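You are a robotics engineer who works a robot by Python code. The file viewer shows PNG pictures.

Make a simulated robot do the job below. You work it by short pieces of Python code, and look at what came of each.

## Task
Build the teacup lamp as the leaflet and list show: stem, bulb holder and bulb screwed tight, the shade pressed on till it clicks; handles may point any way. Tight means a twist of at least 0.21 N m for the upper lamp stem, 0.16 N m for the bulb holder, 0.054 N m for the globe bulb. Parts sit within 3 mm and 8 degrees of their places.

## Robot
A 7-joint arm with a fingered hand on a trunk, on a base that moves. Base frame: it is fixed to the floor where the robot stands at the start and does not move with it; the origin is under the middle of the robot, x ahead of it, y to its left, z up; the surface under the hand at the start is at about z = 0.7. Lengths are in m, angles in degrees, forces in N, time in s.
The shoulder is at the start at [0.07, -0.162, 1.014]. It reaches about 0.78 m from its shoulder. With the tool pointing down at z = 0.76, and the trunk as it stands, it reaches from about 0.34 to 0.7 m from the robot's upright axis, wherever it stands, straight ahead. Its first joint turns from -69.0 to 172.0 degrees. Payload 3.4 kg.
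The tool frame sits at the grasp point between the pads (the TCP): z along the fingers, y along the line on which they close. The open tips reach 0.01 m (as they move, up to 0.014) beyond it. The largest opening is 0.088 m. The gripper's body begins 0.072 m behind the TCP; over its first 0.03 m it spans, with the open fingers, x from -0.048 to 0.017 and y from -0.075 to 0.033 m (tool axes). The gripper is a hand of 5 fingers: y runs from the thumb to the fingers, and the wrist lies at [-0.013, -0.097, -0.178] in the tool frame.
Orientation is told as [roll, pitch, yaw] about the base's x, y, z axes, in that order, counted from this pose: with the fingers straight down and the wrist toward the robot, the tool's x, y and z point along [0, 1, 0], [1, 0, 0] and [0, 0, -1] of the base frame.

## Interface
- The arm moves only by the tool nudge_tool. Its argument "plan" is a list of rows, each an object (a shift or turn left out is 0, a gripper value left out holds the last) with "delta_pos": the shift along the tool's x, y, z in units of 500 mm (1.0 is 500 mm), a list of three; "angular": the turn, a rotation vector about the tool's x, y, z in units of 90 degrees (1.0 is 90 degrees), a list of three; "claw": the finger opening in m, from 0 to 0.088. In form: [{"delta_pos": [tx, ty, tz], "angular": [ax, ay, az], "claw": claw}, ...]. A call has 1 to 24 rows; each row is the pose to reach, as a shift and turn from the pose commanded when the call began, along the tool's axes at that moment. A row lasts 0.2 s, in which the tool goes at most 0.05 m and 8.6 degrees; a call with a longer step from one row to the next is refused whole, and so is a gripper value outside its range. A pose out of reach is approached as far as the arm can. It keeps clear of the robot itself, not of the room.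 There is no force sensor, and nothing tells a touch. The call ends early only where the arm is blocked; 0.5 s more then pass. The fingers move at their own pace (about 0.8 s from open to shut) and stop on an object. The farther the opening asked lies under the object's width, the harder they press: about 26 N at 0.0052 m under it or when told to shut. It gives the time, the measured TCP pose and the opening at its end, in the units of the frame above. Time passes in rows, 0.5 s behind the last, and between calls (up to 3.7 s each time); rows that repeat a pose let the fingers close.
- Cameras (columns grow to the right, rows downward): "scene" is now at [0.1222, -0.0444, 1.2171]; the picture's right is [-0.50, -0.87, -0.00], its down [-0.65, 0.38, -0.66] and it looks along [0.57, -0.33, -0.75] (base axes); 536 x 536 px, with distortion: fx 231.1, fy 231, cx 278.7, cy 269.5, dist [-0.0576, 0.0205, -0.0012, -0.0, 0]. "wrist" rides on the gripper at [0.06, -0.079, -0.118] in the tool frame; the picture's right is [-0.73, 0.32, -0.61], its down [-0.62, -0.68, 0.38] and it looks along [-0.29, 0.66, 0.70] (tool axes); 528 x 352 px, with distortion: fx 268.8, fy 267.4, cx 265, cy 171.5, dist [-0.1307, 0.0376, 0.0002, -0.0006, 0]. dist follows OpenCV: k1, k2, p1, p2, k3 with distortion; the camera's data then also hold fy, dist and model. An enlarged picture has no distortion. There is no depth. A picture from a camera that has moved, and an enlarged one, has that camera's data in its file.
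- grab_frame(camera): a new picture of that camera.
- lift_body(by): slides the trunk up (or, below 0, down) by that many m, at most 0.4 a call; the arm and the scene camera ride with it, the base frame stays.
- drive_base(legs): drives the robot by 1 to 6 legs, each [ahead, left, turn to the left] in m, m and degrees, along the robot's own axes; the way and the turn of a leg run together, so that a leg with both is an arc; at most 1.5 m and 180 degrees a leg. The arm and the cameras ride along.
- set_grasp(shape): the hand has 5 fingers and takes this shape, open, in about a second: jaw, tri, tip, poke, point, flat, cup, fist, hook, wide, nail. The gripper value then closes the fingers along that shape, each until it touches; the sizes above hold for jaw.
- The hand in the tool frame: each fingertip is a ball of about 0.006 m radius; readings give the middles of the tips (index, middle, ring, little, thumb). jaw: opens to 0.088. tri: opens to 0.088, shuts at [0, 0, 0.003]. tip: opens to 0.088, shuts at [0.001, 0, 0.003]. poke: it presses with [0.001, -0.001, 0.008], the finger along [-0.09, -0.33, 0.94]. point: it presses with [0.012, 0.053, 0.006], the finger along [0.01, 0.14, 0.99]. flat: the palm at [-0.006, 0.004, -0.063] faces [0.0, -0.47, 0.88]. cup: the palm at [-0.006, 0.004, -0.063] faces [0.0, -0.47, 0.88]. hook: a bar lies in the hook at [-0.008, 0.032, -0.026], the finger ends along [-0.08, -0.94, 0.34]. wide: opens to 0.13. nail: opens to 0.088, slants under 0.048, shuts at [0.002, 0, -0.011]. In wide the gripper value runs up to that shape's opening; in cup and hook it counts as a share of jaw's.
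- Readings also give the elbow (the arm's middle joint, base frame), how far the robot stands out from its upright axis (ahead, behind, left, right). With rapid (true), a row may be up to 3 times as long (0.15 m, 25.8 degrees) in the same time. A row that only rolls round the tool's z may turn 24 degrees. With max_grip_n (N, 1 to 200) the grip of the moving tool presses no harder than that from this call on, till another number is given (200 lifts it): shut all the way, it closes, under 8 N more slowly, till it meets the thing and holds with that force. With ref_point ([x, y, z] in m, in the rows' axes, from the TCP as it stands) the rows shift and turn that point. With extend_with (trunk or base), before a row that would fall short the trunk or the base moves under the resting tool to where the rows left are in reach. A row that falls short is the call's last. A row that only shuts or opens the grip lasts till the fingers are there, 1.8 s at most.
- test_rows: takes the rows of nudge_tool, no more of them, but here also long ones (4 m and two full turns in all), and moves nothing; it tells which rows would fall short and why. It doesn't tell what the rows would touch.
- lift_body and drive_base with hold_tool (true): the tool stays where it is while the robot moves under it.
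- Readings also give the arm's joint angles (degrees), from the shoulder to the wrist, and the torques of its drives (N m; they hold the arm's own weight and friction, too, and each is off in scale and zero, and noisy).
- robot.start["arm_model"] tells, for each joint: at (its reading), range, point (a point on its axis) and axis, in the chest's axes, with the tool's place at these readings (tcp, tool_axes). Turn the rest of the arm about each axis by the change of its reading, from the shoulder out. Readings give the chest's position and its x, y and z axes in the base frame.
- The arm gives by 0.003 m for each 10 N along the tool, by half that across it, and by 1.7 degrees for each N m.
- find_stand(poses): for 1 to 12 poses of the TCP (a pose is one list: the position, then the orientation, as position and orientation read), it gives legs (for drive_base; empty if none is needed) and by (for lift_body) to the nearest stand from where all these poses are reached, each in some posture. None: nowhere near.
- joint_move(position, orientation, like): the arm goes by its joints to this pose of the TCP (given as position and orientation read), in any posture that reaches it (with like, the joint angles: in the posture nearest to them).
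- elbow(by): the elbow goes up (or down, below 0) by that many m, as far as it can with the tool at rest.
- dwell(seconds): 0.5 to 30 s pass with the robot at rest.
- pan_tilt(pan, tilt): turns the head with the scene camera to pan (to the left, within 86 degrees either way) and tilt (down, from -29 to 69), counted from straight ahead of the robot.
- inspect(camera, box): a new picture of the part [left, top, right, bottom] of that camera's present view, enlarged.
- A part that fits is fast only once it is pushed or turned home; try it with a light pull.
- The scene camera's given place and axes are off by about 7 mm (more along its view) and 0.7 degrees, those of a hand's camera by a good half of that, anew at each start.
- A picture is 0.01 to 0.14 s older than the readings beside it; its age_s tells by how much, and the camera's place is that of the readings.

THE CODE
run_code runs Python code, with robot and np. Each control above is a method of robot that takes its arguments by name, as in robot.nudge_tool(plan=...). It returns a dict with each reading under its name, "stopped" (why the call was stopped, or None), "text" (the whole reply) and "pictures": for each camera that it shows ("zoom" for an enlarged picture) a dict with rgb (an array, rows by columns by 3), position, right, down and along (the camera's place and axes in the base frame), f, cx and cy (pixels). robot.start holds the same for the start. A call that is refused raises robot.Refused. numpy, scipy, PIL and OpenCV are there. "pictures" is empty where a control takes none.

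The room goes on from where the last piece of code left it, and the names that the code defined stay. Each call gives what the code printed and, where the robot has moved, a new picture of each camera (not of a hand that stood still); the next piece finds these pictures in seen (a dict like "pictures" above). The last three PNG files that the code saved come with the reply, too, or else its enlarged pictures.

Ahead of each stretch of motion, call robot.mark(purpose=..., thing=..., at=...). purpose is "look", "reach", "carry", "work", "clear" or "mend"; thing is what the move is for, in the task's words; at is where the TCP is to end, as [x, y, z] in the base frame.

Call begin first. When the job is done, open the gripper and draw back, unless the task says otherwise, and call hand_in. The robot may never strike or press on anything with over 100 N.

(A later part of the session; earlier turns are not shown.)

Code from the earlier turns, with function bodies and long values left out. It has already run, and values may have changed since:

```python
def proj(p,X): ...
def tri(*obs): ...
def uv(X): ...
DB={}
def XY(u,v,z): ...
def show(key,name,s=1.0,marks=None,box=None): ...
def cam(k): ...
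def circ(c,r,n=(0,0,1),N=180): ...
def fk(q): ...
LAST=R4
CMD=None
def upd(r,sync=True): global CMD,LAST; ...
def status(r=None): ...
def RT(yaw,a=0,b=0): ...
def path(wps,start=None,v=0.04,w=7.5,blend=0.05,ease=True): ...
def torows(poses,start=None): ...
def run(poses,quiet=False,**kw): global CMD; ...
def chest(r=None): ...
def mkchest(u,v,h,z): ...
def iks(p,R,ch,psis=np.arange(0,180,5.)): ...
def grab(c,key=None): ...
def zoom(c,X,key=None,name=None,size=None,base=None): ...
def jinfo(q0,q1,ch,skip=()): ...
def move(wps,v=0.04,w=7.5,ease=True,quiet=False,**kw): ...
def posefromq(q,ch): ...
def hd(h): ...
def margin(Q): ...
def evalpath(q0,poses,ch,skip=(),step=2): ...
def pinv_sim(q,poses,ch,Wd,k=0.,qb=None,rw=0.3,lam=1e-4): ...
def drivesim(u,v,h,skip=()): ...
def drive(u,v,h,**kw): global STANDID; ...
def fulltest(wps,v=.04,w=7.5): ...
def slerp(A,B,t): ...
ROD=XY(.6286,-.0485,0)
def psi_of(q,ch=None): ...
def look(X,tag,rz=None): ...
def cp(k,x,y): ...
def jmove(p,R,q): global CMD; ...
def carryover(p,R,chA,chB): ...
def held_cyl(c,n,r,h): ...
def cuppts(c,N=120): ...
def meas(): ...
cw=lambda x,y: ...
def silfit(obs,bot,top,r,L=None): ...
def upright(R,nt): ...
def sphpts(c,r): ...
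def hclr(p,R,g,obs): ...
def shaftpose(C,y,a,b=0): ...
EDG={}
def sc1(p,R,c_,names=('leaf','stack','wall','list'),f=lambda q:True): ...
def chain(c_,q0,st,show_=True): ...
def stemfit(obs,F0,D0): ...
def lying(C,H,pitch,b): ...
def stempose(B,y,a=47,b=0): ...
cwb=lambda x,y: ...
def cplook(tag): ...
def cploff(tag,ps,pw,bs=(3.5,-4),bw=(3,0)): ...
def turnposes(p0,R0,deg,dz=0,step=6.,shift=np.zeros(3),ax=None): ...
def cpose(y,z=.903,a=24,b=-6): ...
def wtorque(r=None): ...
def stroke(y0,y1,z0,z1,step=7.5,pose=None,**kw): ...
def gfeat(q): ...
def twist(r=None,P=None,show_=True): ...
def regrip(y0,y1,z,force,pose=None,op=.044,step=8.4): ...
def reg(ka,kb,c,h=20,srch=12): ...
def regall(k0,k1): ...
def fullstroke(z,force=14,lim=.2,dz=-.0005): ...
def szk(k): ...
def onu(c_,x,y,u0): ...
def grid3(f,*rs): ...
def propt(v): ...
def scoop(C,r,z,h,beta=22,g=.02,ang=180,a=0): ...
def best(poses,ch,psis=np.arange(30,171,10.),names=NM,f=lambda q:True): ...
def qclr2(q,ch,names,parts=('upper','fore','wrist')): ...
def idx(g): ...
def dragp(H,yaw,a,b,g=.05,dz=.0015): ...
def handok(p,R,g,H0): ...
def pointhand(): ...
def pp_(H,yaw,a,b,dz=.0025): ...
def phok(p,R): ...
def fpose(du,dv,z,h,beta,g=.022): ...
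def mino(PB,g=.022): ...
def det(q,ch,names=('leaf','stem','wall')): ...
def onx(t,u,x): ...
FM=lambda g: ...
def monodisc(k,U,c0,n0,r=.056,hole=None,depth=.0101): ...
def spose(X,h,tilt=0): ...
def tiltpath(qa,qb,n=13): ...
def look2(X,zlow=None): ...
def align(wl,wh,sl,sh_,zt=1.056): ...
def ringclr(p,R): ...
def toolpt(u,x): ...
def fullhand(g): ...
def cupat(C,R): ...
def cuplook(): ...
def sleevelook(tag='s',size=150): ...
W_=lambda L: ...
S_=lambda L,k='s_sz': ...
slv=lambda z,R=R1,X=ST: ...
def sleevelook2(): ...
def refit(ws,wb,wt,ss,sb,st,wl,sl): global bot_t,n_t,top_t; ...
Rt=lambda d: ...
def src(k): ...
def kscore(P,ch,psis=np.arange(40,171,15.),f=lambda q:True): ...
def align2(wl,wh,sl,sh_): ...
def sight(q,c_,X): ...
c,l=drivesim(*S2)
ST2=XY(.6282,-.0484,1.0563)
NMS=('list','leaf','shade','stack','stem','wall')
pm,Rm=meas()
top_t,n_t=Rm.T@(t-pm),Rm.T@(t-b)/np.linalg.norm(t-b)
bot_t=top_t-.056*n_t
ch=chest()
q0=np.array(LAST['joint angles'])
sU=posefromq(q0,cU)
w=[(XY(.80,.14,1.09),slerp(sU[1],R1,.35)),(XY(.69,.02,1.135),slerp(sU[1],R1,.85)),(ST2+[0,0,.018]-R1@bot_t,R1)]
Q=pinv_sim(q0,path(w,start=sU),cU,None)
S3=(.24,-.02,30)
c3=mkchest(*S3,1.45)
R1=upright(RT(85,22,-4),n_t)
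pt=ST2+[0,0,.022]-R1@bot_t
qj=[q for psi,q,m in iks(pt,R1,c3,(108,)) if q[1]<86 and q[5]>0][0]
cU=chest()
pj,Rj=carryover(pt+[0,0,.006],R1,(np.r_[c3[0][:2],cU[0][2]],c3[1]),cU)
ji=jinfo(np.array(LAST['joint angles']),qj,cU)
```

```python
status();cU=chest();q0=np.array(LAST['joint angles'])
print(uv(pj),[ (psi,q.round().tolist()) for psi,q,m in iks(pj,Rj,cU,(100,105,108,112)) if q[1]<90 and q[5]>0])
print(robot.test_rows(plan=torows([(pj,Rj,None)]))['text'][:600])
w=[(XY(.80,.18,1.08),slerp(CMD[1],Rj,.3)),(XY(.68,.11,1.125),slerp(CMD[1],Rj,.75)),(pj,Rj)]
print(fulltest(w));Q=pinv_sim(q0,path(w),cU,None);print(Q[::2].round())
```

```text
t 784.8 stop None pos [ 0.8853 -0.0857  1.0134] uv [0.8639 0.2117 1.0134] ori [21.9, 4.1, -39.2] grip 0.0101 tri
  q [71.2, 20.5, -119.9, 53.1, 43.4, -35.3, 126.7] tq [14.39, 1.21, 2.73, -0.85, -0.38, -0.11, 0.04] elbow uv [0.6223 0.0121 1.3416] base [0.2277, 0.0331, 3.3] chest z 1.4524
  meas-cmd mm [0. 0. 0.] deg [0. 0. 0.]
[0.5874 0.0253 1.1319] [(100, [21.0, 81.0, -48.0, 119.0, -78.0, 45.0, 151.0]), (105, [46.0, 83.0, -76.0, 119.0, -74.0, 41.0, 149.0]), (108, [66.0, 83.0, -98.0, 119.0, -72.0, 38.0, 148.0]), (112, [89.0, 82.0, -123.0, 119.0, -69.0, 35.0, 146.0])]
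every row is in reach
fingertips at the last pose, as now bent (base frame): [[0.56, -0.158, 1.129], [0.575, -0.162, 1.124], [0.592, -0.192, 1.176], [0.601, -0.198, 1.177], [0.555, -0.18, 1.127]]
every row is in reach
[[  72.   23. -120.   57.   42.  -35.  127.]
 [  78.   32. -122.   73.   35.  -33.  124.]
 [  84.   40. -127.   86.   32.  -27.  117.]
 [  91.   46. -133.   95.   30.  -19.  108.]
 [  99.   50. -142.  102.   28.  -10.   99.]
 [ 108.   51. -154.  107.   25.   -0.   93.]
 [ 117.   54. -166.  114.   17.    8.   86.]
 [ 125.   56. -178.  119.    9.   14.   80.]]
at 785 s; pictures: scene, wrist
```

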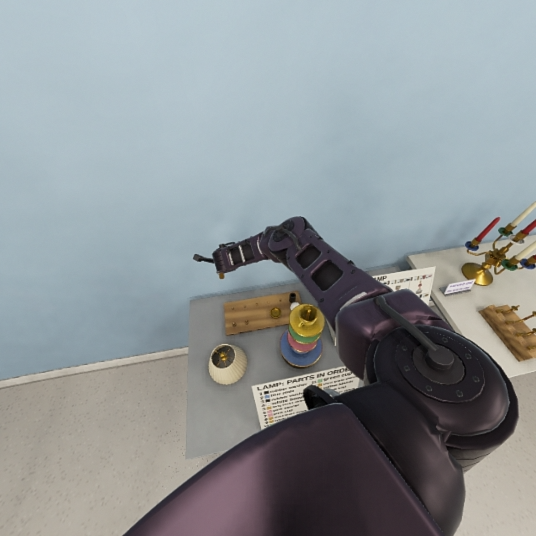

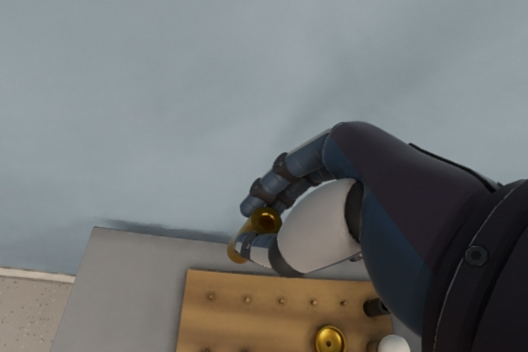

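```python
done=False
for S3,yy,psi_ in (((.22,-.02,29),85,108),((.21,-.02,27),80,110),((.2,-.02,27),80,102),((.2,-.02,27),70,112)):
    c3=mkchest(*S3,cU[0][2]);R1=upright(RT(yy,22,-4),n_t);pt=ST2+[0,0,.026]-R1@bot_t;pj,Rj=carryover(pt,R1,c3,cU)
    qj=[q for psi,q,m in iks(pj,Rj,cU,(psi_,)) if q[1]<86 and q[5]>0][0];ji=jinfo(q0,qj,cU);print(S3,yy,psi_,uv(pj).round(3),qj.round(),ji)
    if ji[3][0]<.03: continue
    try: jmove(pj,Rj,qj);done=True;break
    except robot.Refused as ex: print('refused',ex)
print(done,np.array(LAST['fingertips'])[[0,1,4]])
```

```text
(0.22, -0.02, 29) 85 108 [0.609 0.03  1.13 ] [  73.   80. -104.  114.  -68.   39.  144.] (np.float64(0.05), np.float64(1.012), np.float64(0.36), (0.074, 'stack', 'held'))
refused it found no way there; nothing moved
(0.21, -0.02, 27) 80 110 [0.621 0.043 1.13 ] [  82.   77. -114.  113.  -67.   35.  147.] (np.float64(0.049), np.float64(1.012), np.float64(0.351), (0.082, 'stack', 'held'))
refused it found no way there; nothing moved
(0.2, -0.02, 27) 80 102 [0.631 0.042 1.13 ] [ 57.  77. -84. 111. -72.  43. 149.] (np.float64(0.067), np.float64(1.012), np.float64(0.351), (0.081, 'stack', 'held'))
refused it found no way there; nothing moved
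(0.2, -0.02, 27) 70 112 [0.631 0.043 1.13 ] [  88.   78. -121.  115.  -73.   28.  160.] (np.float64(0.05), np.float64(1.012), np.float64(0.347), (0.081, 'stack', 'held'))
refused it found no way there; nothing moved
False [[ 0.0076  0.0089  0.0023]
 [-0.0072  0.0145  0.0022]
 [-0.001  -0.0119  0.0039]]
at 785 s; pictures: scene, wrist
```

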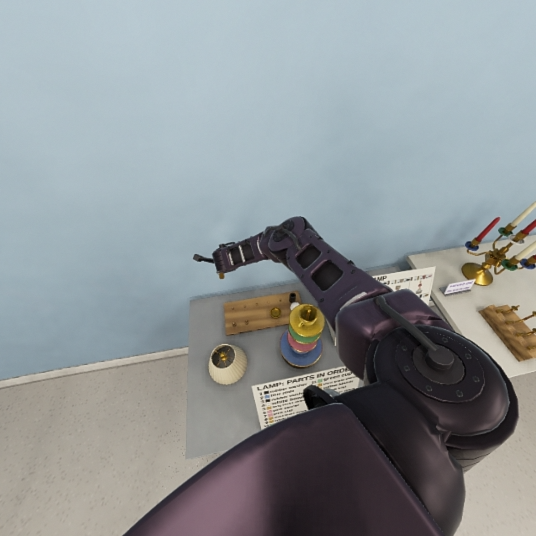

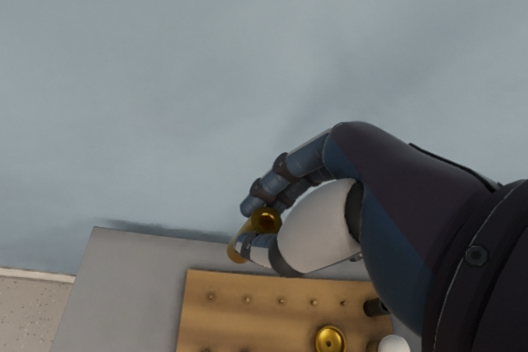

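```python
p0,R0c=meas();print(round(psi_of(q0)))
for S3,yy in (((.24,-.02,30),85),((.2,-.02,27),75),((.2,-.02,27),60)):
  c3=mkchest(*S3,cU[0][2]);R1=upright(RT(yy,22,-4),n_t);pt=ST2+[0,0,.026]-R1@bot_t;pj,Rj=carryover(pt,R1,c3,cU)
  for psi_ in (None,110,100,90):
    qs=q0 if psi_ is None else min([q for _,q,m in iks(p0,R0c,cU,(psi_,))],key=lambda q:np.abs(q-q0).sum())
    for name,w in (('rot early',[(XY(.82,.19,1.05),slerp(R0c,Rj,.55)),(XY(.70,.11,1.125),slerp(R0c,Rj,.95)),(pj,Rj)]),('rot late',[(XY(.75,.16,1.11),slerp(R0c,Rj,.15)),(XY(.66,.09,1.13),slerp(R0c,Rj,.5)),(pj,Rj)])):
        Q=pinv_sim(qs,path(w,start=(p0,R0c)),cU,None);Qd=pinv_sim(Q[-1],path([(pt-[0,0,.1],R1)],start=(pt,R1),v=.02),c3,None)
        print(S3,yy,psi_,name,Q[-1].round(),'m',margin(np.vstack([Q,Qd])).round(),'q6min',np.abs(Q[:,5]).min().round(),'q2',Q[:,1].max().round(),'q4min',Q[:,3].min().round(),'step',np.abs(np.diff(Q,axis=0)).max().round())
```

```text
118
(0.24, -0.02, 30) 85 None rot early [ 125.   56. -180.  119.   13.   15.   74.] m -33.0 q6min 1.0 q2 56.0 q4min 55.0 step 8.0
(0.24, -0.02, 30) 85 None rot late [ 125.   55. -181.  119.   15.   16.   72.] m -34.0 q6min 1.0 q2 68.0 q4min 59.0 step 14.0
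(0.24, -0.02, 30) 85 110 rot early [ 125.   53. -182.  119.   25.   17.   62.] m -35.0 q6min 2.0 q2 53.0 q4min 55.0 step 12.0
(0.24, -0.02, 30) 85 110 rot late [ 125.   50. -184.  119.   35.   18.   54.] m -37.0 q6min 1.0 q2 71.0 q4min 59.0 step 14.0
(0.24, -0.02, 30) 85 100 rot early [ 125.   47. -186.  119.   46.   21.   44.] m -39.0 q6min 6.0 q2 47.0 q4min 55.0 step 31.0
(0.24, -0.02, 30) 85 100 rot late [ 101.   80. -137.  119.  114.  -31.  -36.] m 4.0 q6min 17.0 q2 80.0 q4min 59.0 step 25.0
(0.24, -0.02, 30) 85 90 rot early [ 66.  83. -98. 119. 108. -38. -32.] m 25.0 q6min 16.0 q2 83.0 q4min 55.0 step 23.0
(0.24, -0.02, 30) 85 90 rot late [  81.   82. -114.  119.  110.  -35.  -33.] m 21.0 q6min 23.0 q2 82.0 q4min 59.0 step 20.0
(0.2, -0.02, 27) 75 None rot early [ 121.   54. -174.  113.   17.   16.   79.] m -27.0 q6min 0.0 q2 54.0 q4min 55.0 step 7.0
(0.2, -0.02, 27) 75 None rot late [ 122.   53. -175.  113.   20.   16.   76.] m -28.0 q6min 3.0 q2 68.0 q4min 59.0 step 14.0
(0.2, -0.02, 27) 75 110 rot early [ 122.   51. -176.  113.   29.   17.   69.] m -29.0 q6min 0.0 q2 51.0 q4min 55.0 step 11.0
(0.2, -0.02, 27) 75 110 rot late [ 122.   48. -179.  113.   40.   19.   59.] m -32.0 q6min 5.0 q2 71.0 q4min 59.0 step 14.0
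(0.2, -0.02, 27) 75 100 rot early [ 122.   44. -182.  113.   50.   22.   51.] m -35.0 q6min 2.0 q2 44.0 q4min 55.0 step 21.0
(0.2, -0.02, 27) 75 100 rot late [  97.   75. -132.  113.  117.  -28.  -31.] m 7.0 q6min 16.0 q2 75.0 q4min 59.0 step 28.0
(0.2, -0.02, 27) 75 90 rot early [  72.   78. -102.  113.  108.  -35.  -26.] m 31.0 q6min 16.0 q2 78.0 q4min 55.0 step 21.0
(0.2, -0.02, 27) 75 90 rot late [  81.   77. -112.  113.  110.  -33.  -27.] m 20.0 q6min 23.0 q2 77.0 q4min 59.0 step 21.0
(0.2, -0.02, 27) 60 None rot early [ 123.   62. -172.  119.   20.    2.   83.] m -25.0 q6min 1.0 q2 62.0 q4min 55.0 step 8.0
(0.2, -0.02, 27) 60 None rot late [ 123.   61. -172.  119.   28.    2.   75.] m -25.0 q6min 0.0 q2 71.0 q4min 59.0 step 14.0
(0.2, -0.02, 27) 60 110 rot early [ 123.   61. -172.  119.   31.    2.   72.] m -25.0 q6min 1.0 q2 61.0 q4min 55.0 step 8.0
(0.2, -0.02, 27) 60 110 rot late [ 123.   60. -173.  119.   54.    3.   50.] m -26.0 q6min 0.0 q2 74.0 q4min 59.0 step 15.0
(0.2, -0.02, 27) 60 100 rot early [ 123.   60. -173.  119.   53.    3.   51.] m -26.0 q6min 2.0 q2 60.0 q4min 55.0 step 11.0
(0.2, -0.02, 27) 60 100 rot late [  99.   78. -135.  119.   90.  -21.    4.] m 10.0 q6min 20.0 q2 78.0 q4min 59.0 step 23.0
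(0.2, -0.02, 27) 60 90 rot early [  91.   80. -125.  119.   89.  -23.    4.] m 18.0 q6min 17.0 q2 80.0 q4min 55.0 step 13.0
(0.2, -0.02, 27) 60 90 rot late [  80.   81. -113.  119.   88.  -26.    4.] m 17.0 q6min 24.0 q2 81.0 q4min 59.0 step 21.0
at 785 s; pictures: none, as the robot has not moved
```

```python
qs=min([q for _,q,m in iks(p0,R0c,cU,(88,))],key=lambda q:np.abs(q-q0).sum())
ez=lambda q:(cU[1]@fk(q)[2][3]+cU[0])[2];print(qs.round(),ez(qs)-ez(q0),det(qs,cU,NMS))
upd(robot.elbow(by=float(ez(qs)-ez(q0))));status();q1=np.array(LAST['joint angles']);print(round(psi_of(q1)))
S3=(.23,-.02,29);c3=mkchest(*S3,chest()[0][2]);R1=upright(RT(83,22,-4),n_t);pt=ST2+[0,0,.026]-R1@bot_t;pj,Rj=carryover(pt,R1,c3,chest())
w=[(XY(.77,.17,1.095),slerp(CMD[1],Rj,.25),0.0),(XY(.66,.09,1.13),slerp(CMD[1],Rj,.6),0.0),(pj,Rj,0.0)]
Q,m,w_,e=evalpath(q1,path(w),chest(),(),1);print(Q[::3].round(),m,w_,fulltest(w))
```

```text
[ 59.  24. -88.  54.  31. -44. 109.] -0.04228872340442957 {}
t 785.8 stop None pos [ 0.8868 -0.0879  1.0121] uv [0.866  0.2101 1.0121] ori [21.8, 4.1, -39.3] grip 0.01 tri
  q [61.5, 23.5, -94.7, 53.2, 33.9, -42.6, 112.4] tq [12.93, 0.96, 3.13, 0.17, -0.39, 0.21, 0.0] elbow uv [ 0.6093 -0.0073  1.3126] base [0.2277, 0.0331, 3.3] chest z 1.452
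  meas-cmd mm [0. 0. 0.] deg [0. 0. 0.]
95
[[  62.   26.  -95.   58.   33.  -43.  112.]
 [  68.   48.  -99.   95.   31.  -45.  105.]
 [  74.   64. -107.  114.   37.  -33.   84.]
 [  90.   74. -125.  120.   66.  -21.   38.]
 [  92.   78. -127.  118.  108.  -28.  -23.]] 18 (0.077, 'stack', 'held') every row is in reach
at 786 s; pictures: scene, wrist
```

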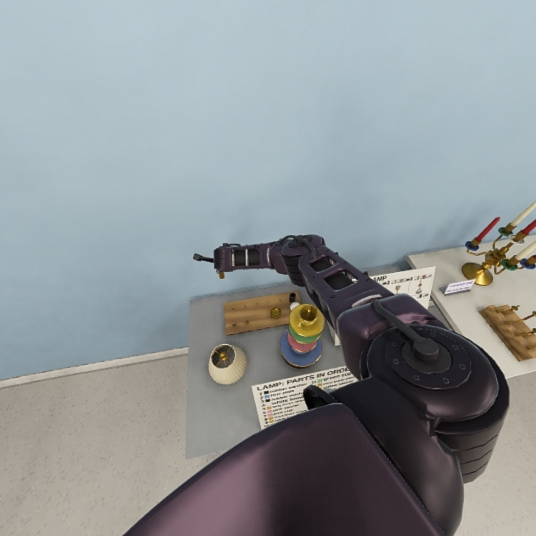

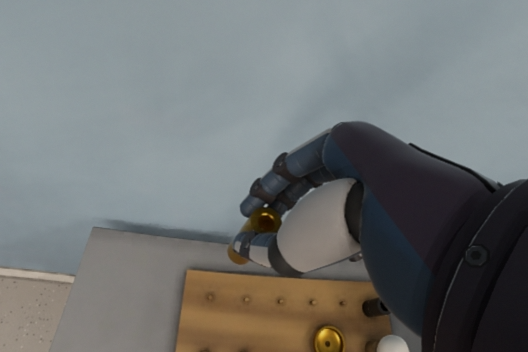

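```python
move(w,v=.035,w=6.5);print(np.array(LAST['fingertips'])[[0,1,4]])
assert not LAST['stopped']
c,l=drivesim(*S3);assert c>.018
drive(*S3)
sleevelook(size=190)
pm,Rm=meas();print('bot - ST',uv(pm+Rm@bot_t-ST2)*1000,np.array(LAST['fingertips'])[[0,1,4]])
```

```text
t 789.7 stop None pos [ 0.5742 -0.1677  1.1283] uv [0.5974 0.0315 1.1283] ori [17.8, 1.8, 56.8] grip 0.0102 tri
  q [84.2, 79.5, -118.0, 117.5, 110.5, -33.5, -31.9] tq [5.76, 1.07, 3.88, 0.99, 0.29, 0.16, 0.04] elbow uv [ 0.5185 -0.2643  1.4319] base [0.2277, 0.0331, 3.3] chest z 1.4519
  meas-cmd mm [-0.7  1.  -1.7] deg [ 0.31 -0.01 -0.3 ]
[[ 0.0066  0.009   0.0031]
 [-0.0082  0.0133  0.0029]
 [ 0.0002 -0.0116  0.0029]]
drive clearance (0.025, 'stem', 'held') legs 0.044
t 791.3 stop None pos [ 0.5783 -0.2517  1.1285] uv [ 0.629  -0.0464  1.1285] ori [17.6, 2.0, 63.5] grip 0.0102 tri
  q [84.4, 79.4, -118.1, 117.7, 110.0, -33.5, -31.2] tq [5.28, 1.86, 4.21, 0.9, 0.3, 0.17, 0.02] elbow uv [ 0.5881 -0.3488  1.431 ] base [0.2147, -0.0961, 9.8] chest z 1.4529
  meas-cmd mm [0. 0. 0.] deg [0. 0. 0.]
  base uv [ 0.2347 -0.0192  0.    ] 29.1
bot - ST [ 2.9335  3.2334 23.8255] [[ 0.0066  0.009   0.0031]
 [-0.0082  0.0133  0.0029]
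 [ 0.0002 -0.0116  0.0029]]
at 791 s; pictures: scene, wrist, a.png, b.png
```

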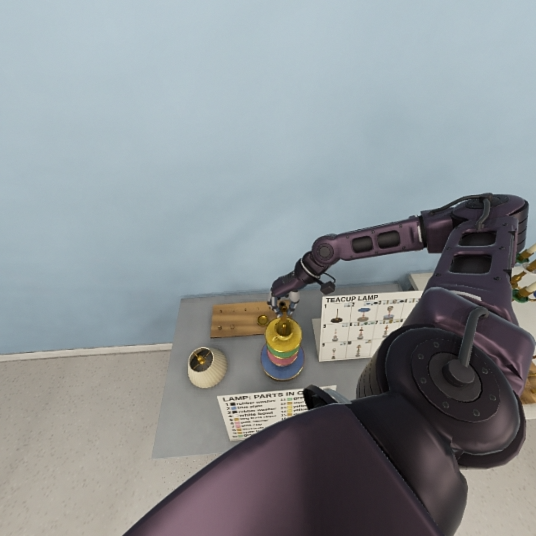

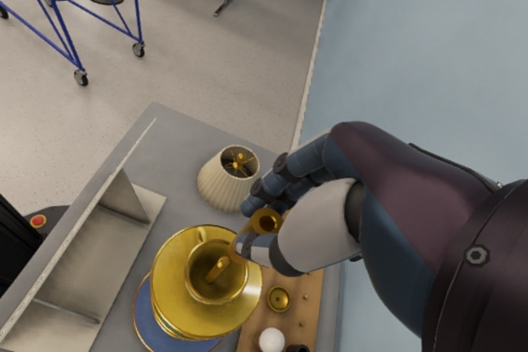

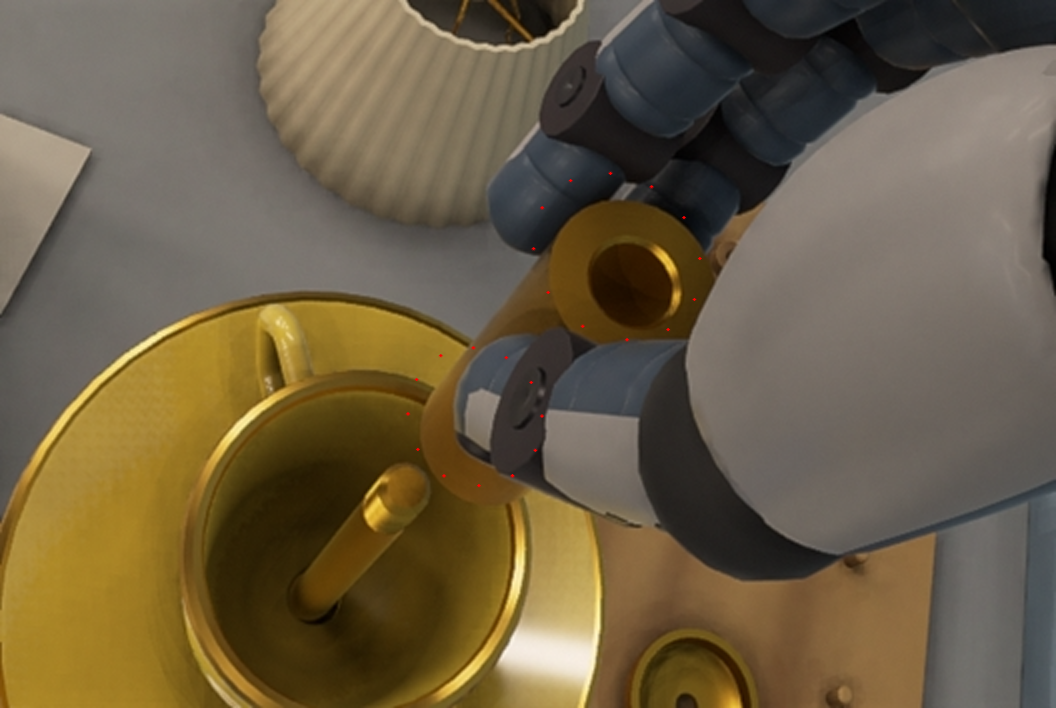

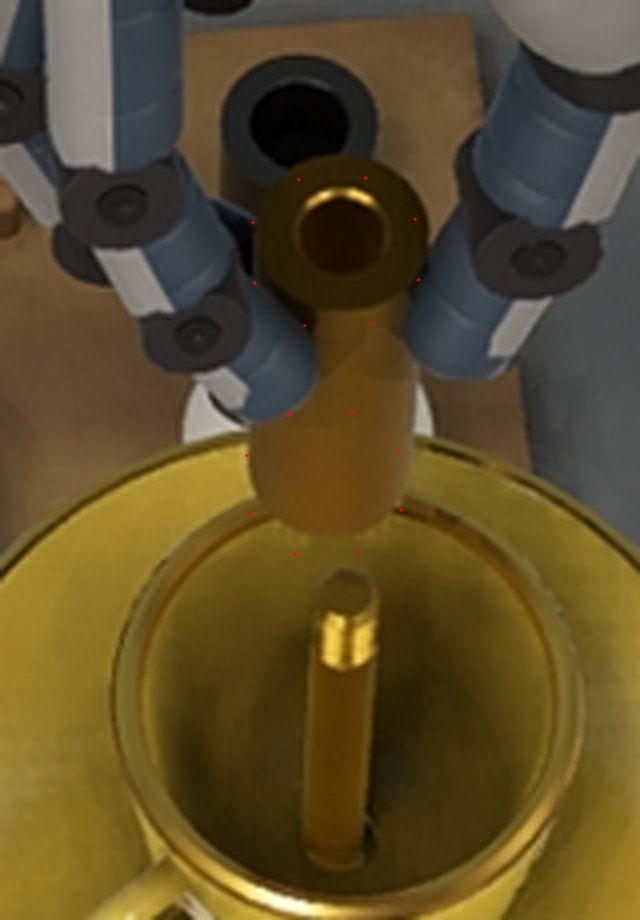

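```python
pm,Rm=meas();EDG.clear()
b,t=silfit([('s_wz',W_([(535,264),(490,322),(440,385)]),W_([(421,425),(427,462),(450,492),(485,503),(520,496)]),W_([(549,265),(560,230),(590,206),(630,200),(675,213),(705,245),(560,305),(590,335)])),
 ('s_sz',S_([(249,440),(414,440),(417,400)]),S_([(256,495),(285,527),(330,538),(375,527),(403,497)]),S_([(256,235),(280,180),(345,156),(405,180),(428,232),(400,290),(340,309),(280,290)]))],pm+Rm@bot_t,pm+Rm@top_t,.0095,.056)
T1,e=tri((cam('s_wz'),*cw(406,487)),(cam('s_sz'),*cp('s_sz',347,592)));print('stem top',uv(T1),e,'bottom - top',uv(b-T1)*1000)
top_t,n_t=Rm.T@(t-pm),Rm.T@(t-b)/np.linalg.norm(t-b);bot_t=top_t-.056*n_t;print(top_t,n_t)
for f in np.array(LAST['fingertips'])[[0,1,4]]:
    d=f-top_t;s=d@n_t;r=d-s*n_t;print('below top %.4f'%-s,np.linalg.norm(r).round(4),(r/np.linalg.norm(r)).round(2))
AX=T1.copy();R1=upright(CMD[1],n_t);tgt=AX*[1,1,0]+[0,0,1.0605]-R1@bot_t
move([(tgt+[0,0,.006],R1,0.0,.008),(tgt,R1,0.0,.004)],quiet=True)
sleevelook2()
```

```text
bot [ 0.6341 -0.0463  1.0785] top [ 0.6342 -0.0463  1.1345] L 0.0560 tilt deg [0.2 0.1] rms 0.18
stem top [ 0.6291 -0.0486  1.0536] [0.0004, 0.0004] bottom - top [ 4.9925  2.2902 24.8991]
[-0.0031  0.0006 -0.0073] [ 0.2996 -0.0332 -0.9535]
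below top 0.0073 0.0148 [0.8  0.55 0.23]
below top 0.0117 0.0125 [-0.13  0.99 -0.07]
below top 0.0084 0.0139 [ 0.42 -0.89  0.16]
bot - stem (kinematic) [ 0.1817 -3.6471  6.4925] [[ 0.0066  0.009   0.0031]
 [-0.0082  0.0133  0.0029]
 [ 0.0002 -0.0116  0.0029]]
at 793 s; pictures: scene, wrist, a.png, b.png
```

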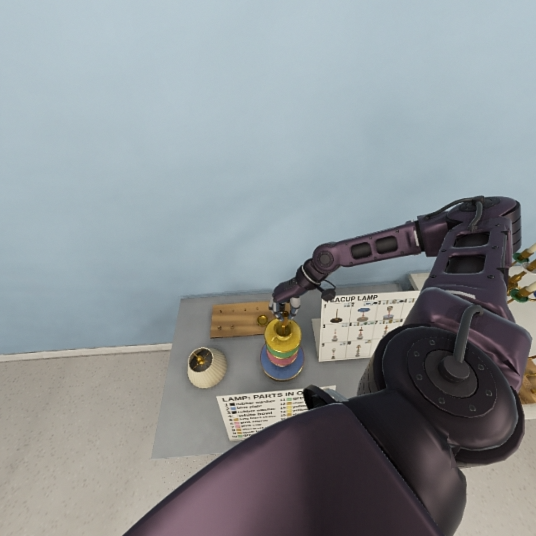

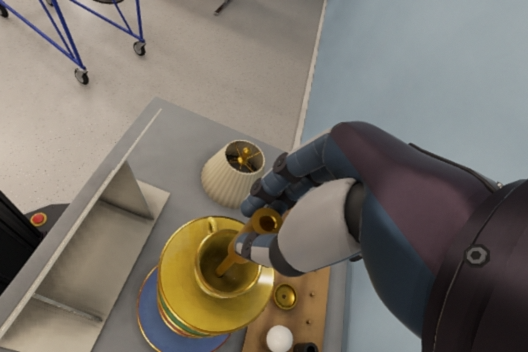

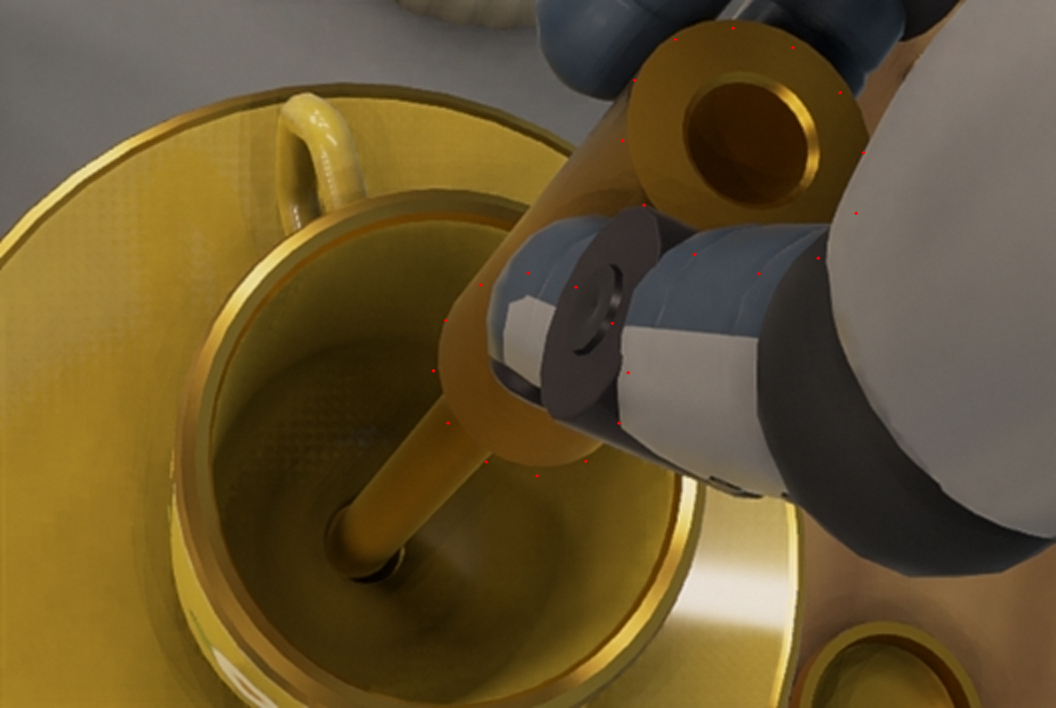

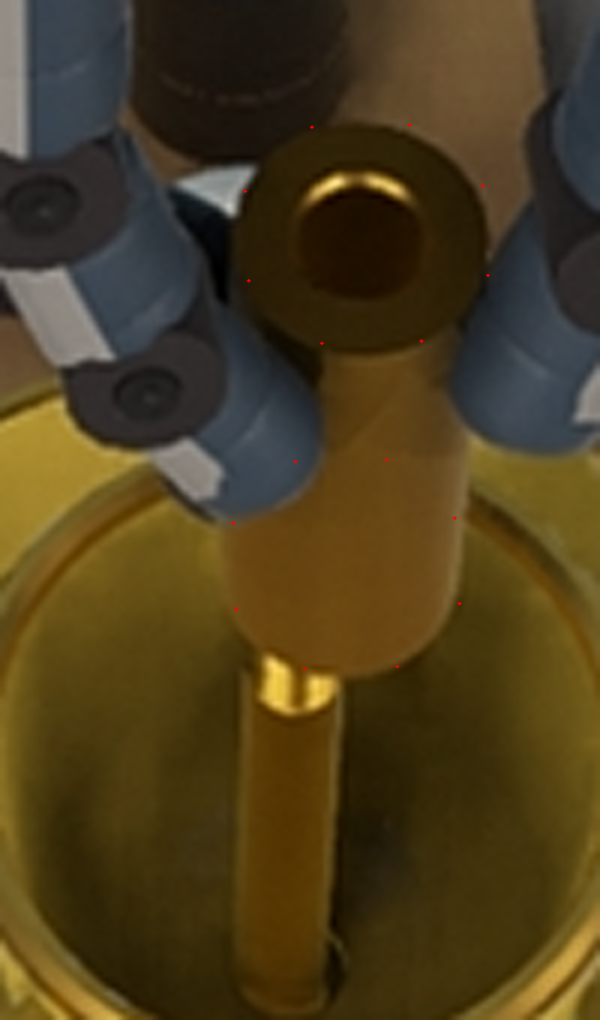

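```python
b,A=refit([(610,105),(540,198),(480,275)],[(440,345),(442,385),(460,428),(500,458),(545,465),(590,452)],[(628,125),(642,68),(685,30),(735,20),(790,35),(840,80),(866,135),(645,195)],
 [(222,540),(468,450),(465,540)],[(232,610),(265,652),(340,678),(405,662),(450,610)],[(235,240),(268,160),(360,124),(450,158),(487,235),(450,320),(360,353),(275,322)],
 ([(438,400),(352,505)],[(486,457),(402,545)]),([(243,720),(237,950)],[(340,720),(331,930)]))
d=(A-b)*[1,1,0];assert np.linalg.norm(d)<.005;AX=A.copy()
move([(CMD[0]+d,CMD[1],0.0,.003)],quiet=True)
sleevelook2()
```

```text
bot [ 0.6293 -0.0517  1.0603] top [ 0.6294 -0.0519  1.1163] L 0.0560 tilt deg [ 0.1 -0.2] rms 0.21
stem [ 0.6293 -0.0491  1.056 ] bottom - stem mm [ 0.0572 -2.611   4.263 ] [ 0.302  -0.0339 -0.9527]
bot - stem (kinematic) [-0.2561 -1.5316  3.1534] [[ 0.0074  0.0096  0.0032]
 [-0.0082  0.0133  0.0029]
 [ 0.0002 -0.0116  0.0029]]
at 794 s; pictures: scene, wrist, a.png, b.png
```

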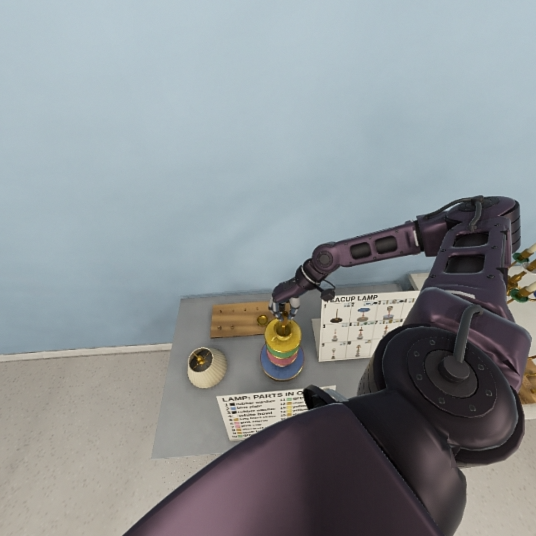

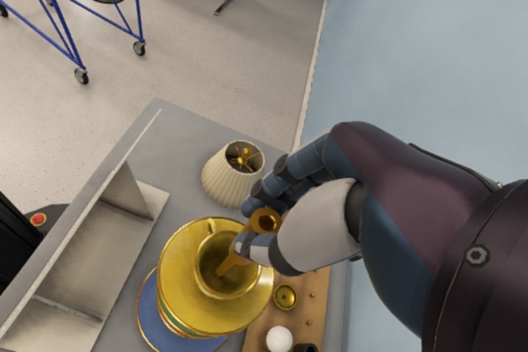

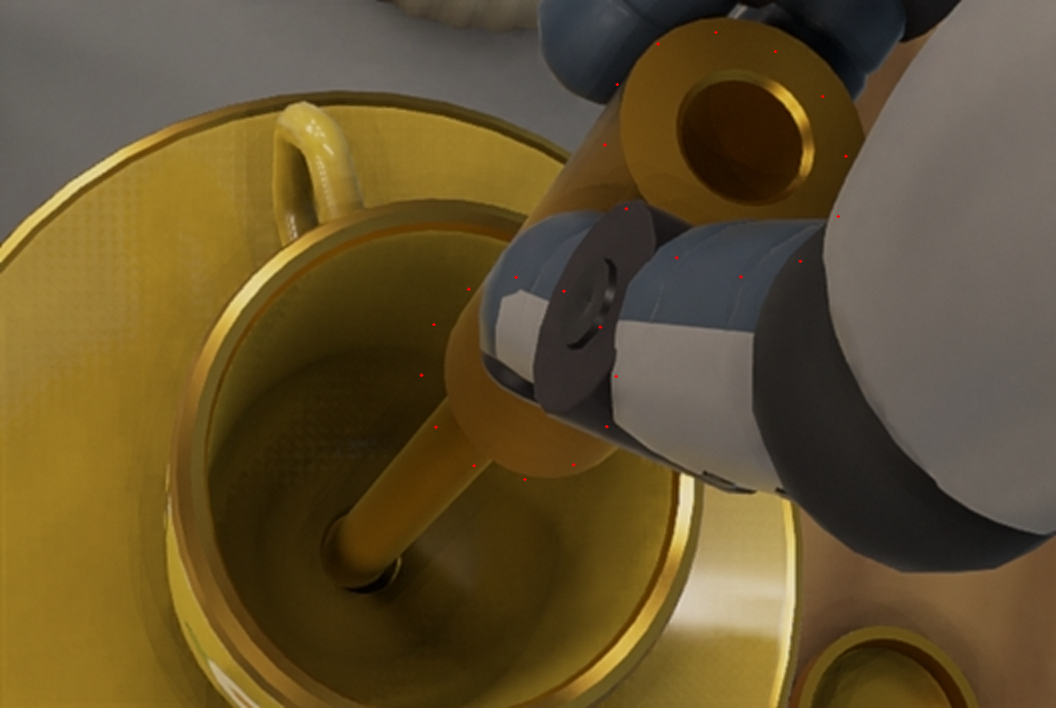

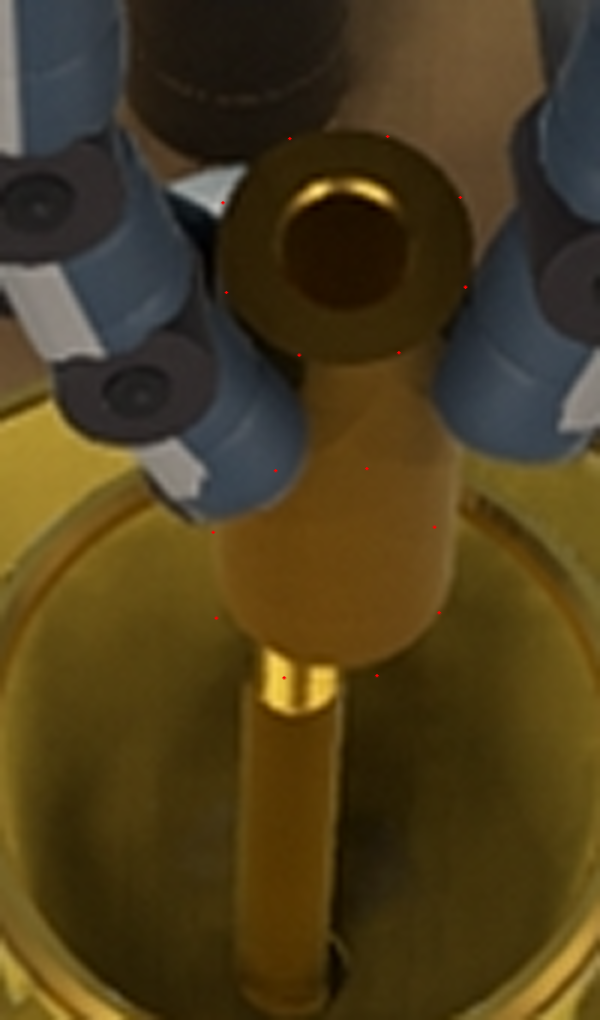

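```python
b,A=refit([(615,95),(545,198),(485,283)],[(446,360),(448,395),(466,438),(505,469),(550,477),(600,460)],[(620,125),(635,66),(678,28),(728,18),(785,35),(835,78),(862,135),(636,190)],
 [(215,535),(462,455),(456,540)],[(224,600),(258,642),(332,668),(398,652),(443,598)],[(218,248),(252,165),(345,130),(436,163),(473,243),(436,330),(345,363),(258,330)],
 ([(440,405),(349,511)],[(486,466),(400,553)]),([(243,720),(237,950)],[(340,720),(331,930)]))
print(uv(meas()[0]-CMD[0])*1000)
for f in np.array(LAST['fingertips'])[[0,1,4]]:
    d=f-top_t;s=d@n_t;r=d-s*n_t;print('below top %.4f'%-s,np.linalg.norm(r).round(4),(r/np.linalg.norm(r)).round(2))
```

```text
bot [ 0.6304 -0.0511  1.0609] top [ 0.6291 -0.0505  1.1169] L 0.0560 tilt deg [-1.4  0.6] rms 0.45
stem [ 0.6299 -0.0484  1.056 ] bottom - stem mm [ 0.5469 -2.7477  4.9393] [ 0.3284 -0.0254 -0.9442]
[ 0.1454 -5.1986 -1.4662]
below top 0.0086 0.0155 [0.81 0.52 0.27]
below top 0.0136 0.0118 [-0.12  0.99 -0.07]
below top 0.0102 0.0146 [ 0.4  -0.9   0.16]
at 794 s; pictures: none, as the robot has not moved
```

```python
AX=A.copy()
move([(CMD[0]+XY(-.0005,.0024,-.0012),CMD[1],0.0,.003)],quiet=True)
sleevelook2();print(uv(meas()[0]-CMD[0])*1000)
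```

```text
bot - stem (kinematic) [1.7884 0.9201 5.7182] [[ 0.0065  0.0089  0.0025]
 [-0.0082  0.0133  0.0029]
 [ 0.0002 -0.0116  0.0029]]
[ 1.9803 -3.8466  0.5338]
at 794 s; pictures: scene, wrist, a.png, b.png
```

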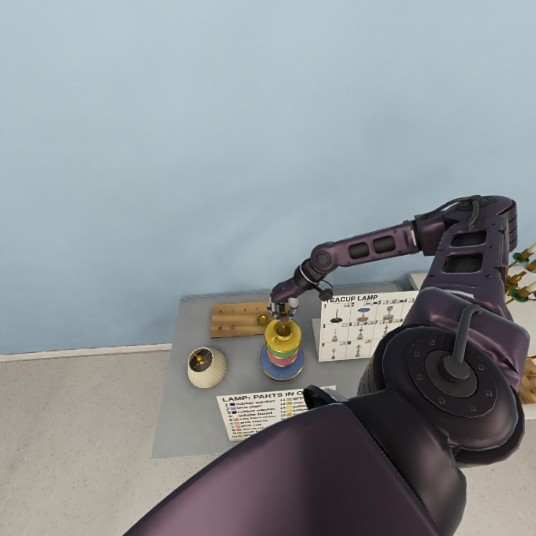

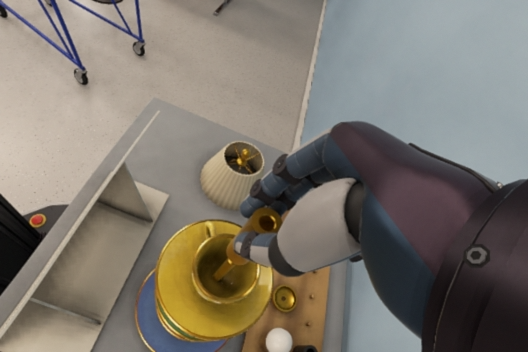

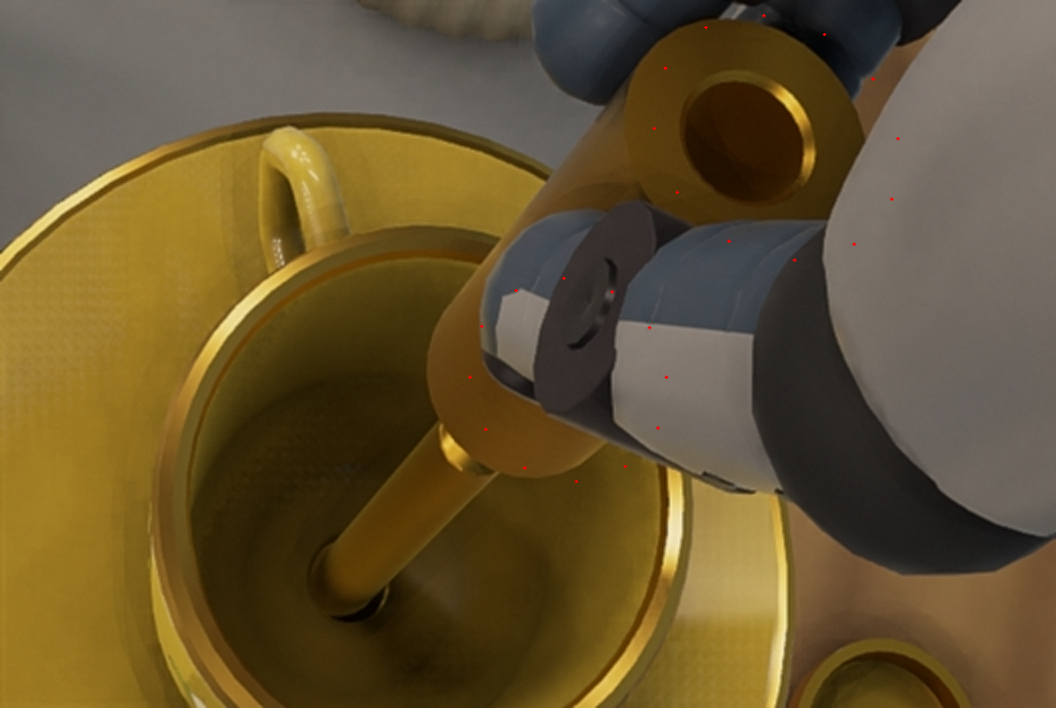

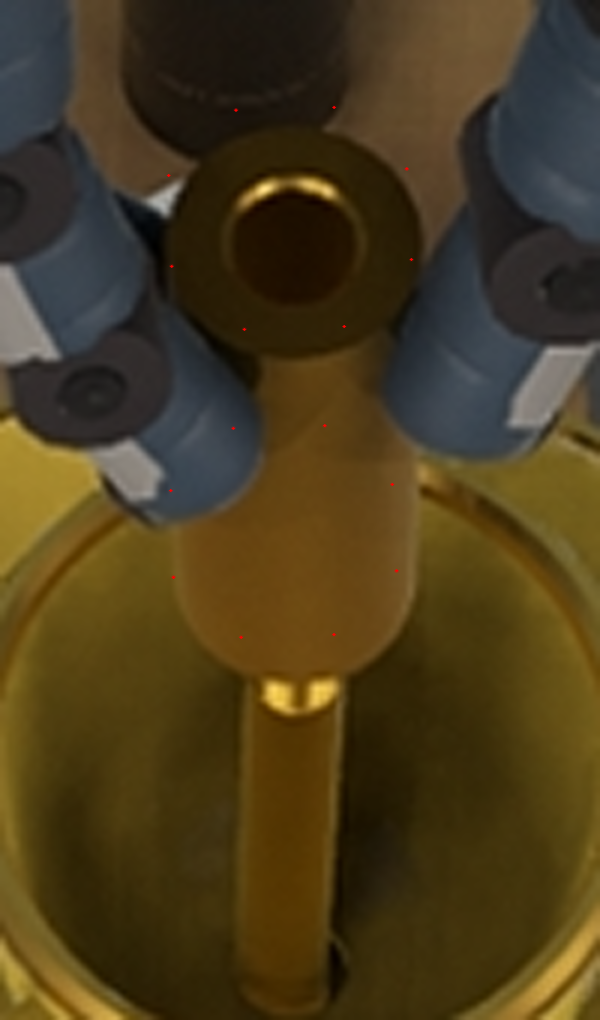

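```python
b,A=refit([(615,100),(545,190),(470,280)],[(428,362),(430,395),(448,438),(487,469),(532,477),(582,460)],[(625,125),(640,66),(682,28),(732,19),(787,36),(837,79),(863,135),(640,190)],
 [(176,540),(418,470),(417,550)],[(184,610),(218,655),(295,681),(362,662),(405,610)],[(166,243),(200,160),(294,126),(385,158),(422,238),(385,324),(294,357),(206,325)],
 ([(432,432),(336,541)],[(490,482),(390,580)]),([(243,720),(237,950)],[(343,720),(333,930)]))
d=(A-b)*[1,1,0];assert np.linalg.norm(d)<.0018;AX=A.copy()
move([(CMD[0]+d*.7+[0,0,-.003],CMD[1],0.0,.003),(CMD[0]+d*.7+[0,0,-.016],CMD[1],0.0,.004)],quiet=True)
sleevelook2()
```

```text
bot [ 0.6283 -0.0481  1.0607] top [ 0.6288 -0.0473  1.1166] L 0.0560 tilt deg [0.5 0.9] rms 0.25
stem [ 0.6285 -0.0482  1.056 ] bottom - stem mm [-0.2476  0.0886  4.6745] [ 0.2986 -0.0179 -0.9542]
bot - stem (kinematic) [ -1.807    0.9107 -11.4628] [[ 0.0065  0.0089  0.0025]
 [-0.0082  0.0133  0.0029]
 [ 0.0002 -0.0116  0.0029]]
at 796 s; pictures: scene, wrist, a.png, b.png
```

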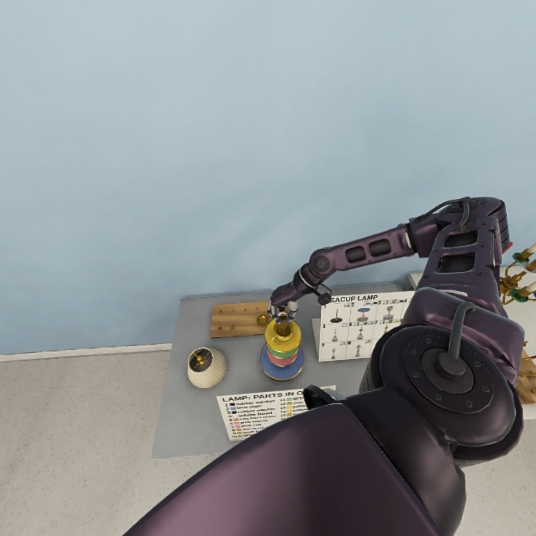

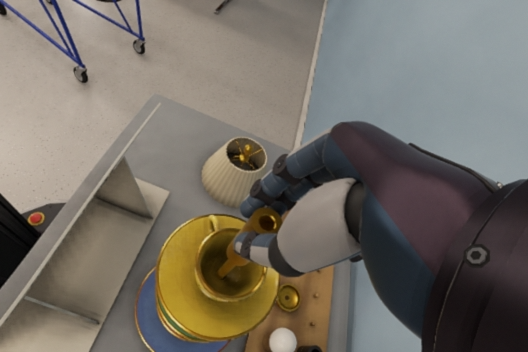

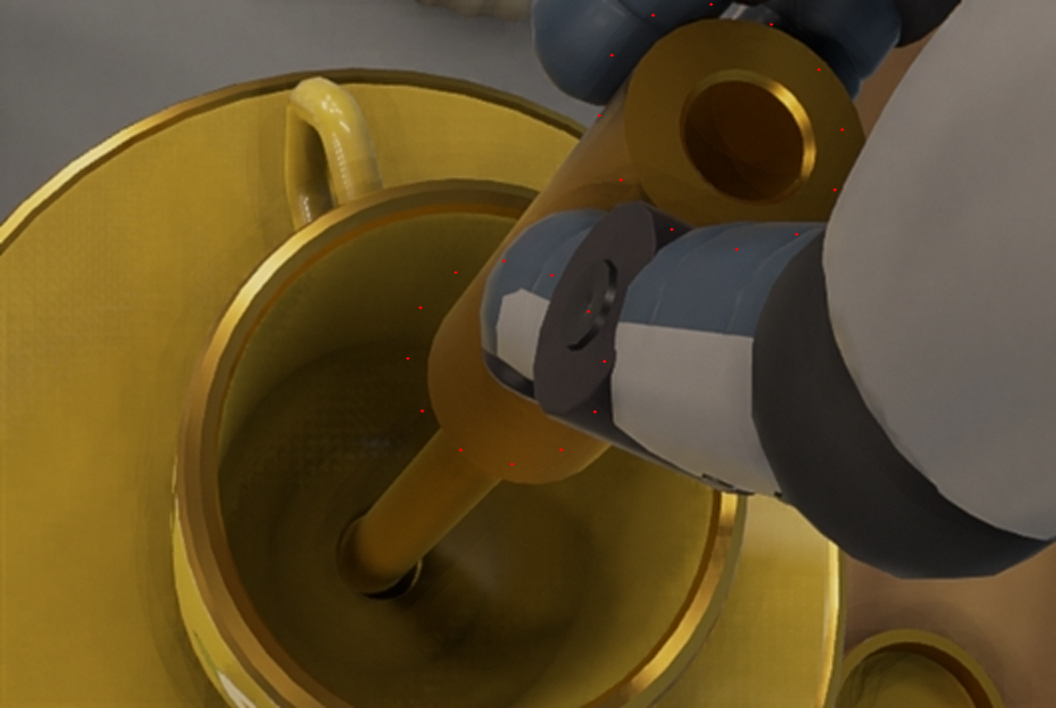

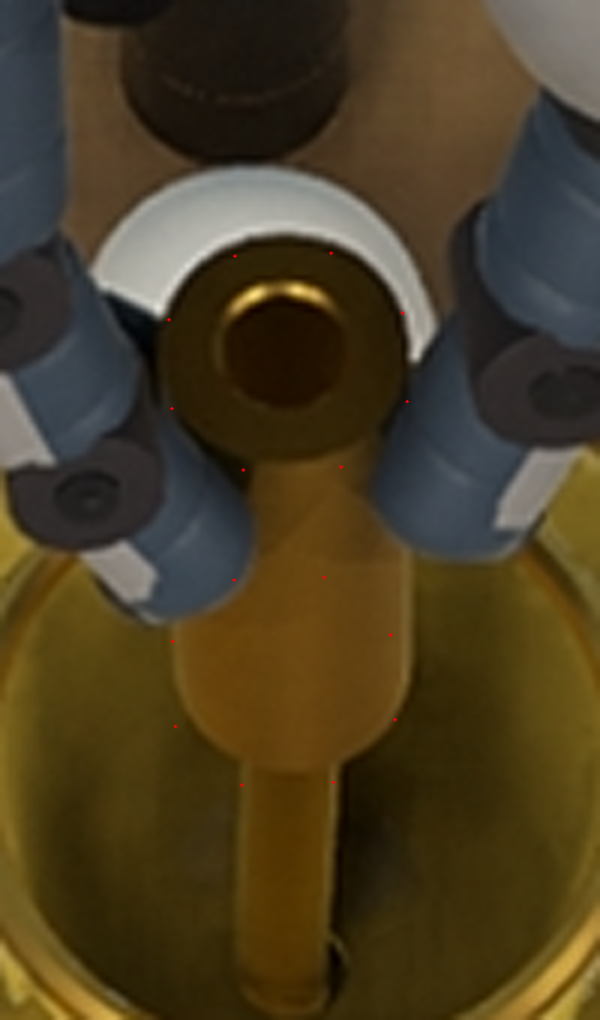

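```python
pm,Rm=meas();zb=(pm+Rm@bot_t)[2];print('bottom z',zb);R1=CMD[1]
CPy=cuppts(ROD+[0,0,1.0256]);dz=.981+.007-zb
off=(pm-CMD[0])
for e_ in (0,.002):
    print(e_,hclr(pm+[0,0,dz+e_],Rm,.012,{'cup':CPy})['cup'],hclr(pm+[0,0,dz+e_],Rm,.025,{'cup':CPy})['cup'])
assert hclr(pm+[0,0,dz],Rm,.025,{'cup':CPy})['cup']>.0015
pb=CMD[0]+XY(.0008,-.0003,dz)
move([(pb+[0,0,.012],R1,0.0,.016),(pb,R1,0.0,.006)],quiet=True);print(np.array(LAST['fingertips'])[[0,1,4]])
grab('wrist','s_w');zoom('wrist',ROD+[0,0,1.03],'s_wz',base=DB['s_w'],size=200);show('s_wz','c.png',1.2)
HELD=None;xh=hd(173)
wr=[(pb+[0,0,.018]-.002*xh,R1,.025,.012),(pb+[0,0,.035]-.02*xh,R1,.045,.02),(pb+[0,0,.055]-.06*xh,R1,.06,.03)]
robot.mark(purpose='clear',thing='short brass sleeve',at=[float(x) for x in wr[-1][0]])
run([(pb,R1,.025)],max_grip_n=200,quiet=True)
move(wr)
look(ROD+[0,0,1.03],'s');zoom('wrist',ROD+[0,0,1.03],'s_wz',base=DB['s_w'],size=170);show('s_wz','a.png',2,marks=proj(cam('s_wz'),circ(ROD+[0,0,1.037],.0095,N=12)));show('s_sz','b.png',1.5,marks=proj(cam('s_sz'),circ(ROD+[0,0,1.037],.0095,N=8)))
```

```text
bottom z 1.0445371876964482
0 0.005565523296123991 0.00251453073283098
0.002 0.007348741960338348 0.004281892565936866
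[[ 0.0084  0.0082  0.0035]
 [-0.0082  0.0133  0.0029]
 [ 0.0002 -0.0116  0.0029]]
t 801.1 stop None pos [ 0.6276 -0.2766  1.0909] uv [ 0.6837 -0.0536  1.0909] ori [17.4, 1.8, 63.4] grip 0.0596 tri
  q [76.3, 72.7, -112.6, 100.7, 125.0, -35.6, -49.3] tq [7.49, 3.23, 3.88, 0.91, 0.29, -0.02, 0.0] elbow uv [ 0.6122 -0.326   1.413 ] base [0.2147, -0.0962, 9.7] chest z 1.4522
  meas-cmd mm [-0.8 -2.  -0.8] deg [ 0.07 -0.09 -0.09]
at 801 s; pictures: scene, wrist, c.png, a.png, b.png
```

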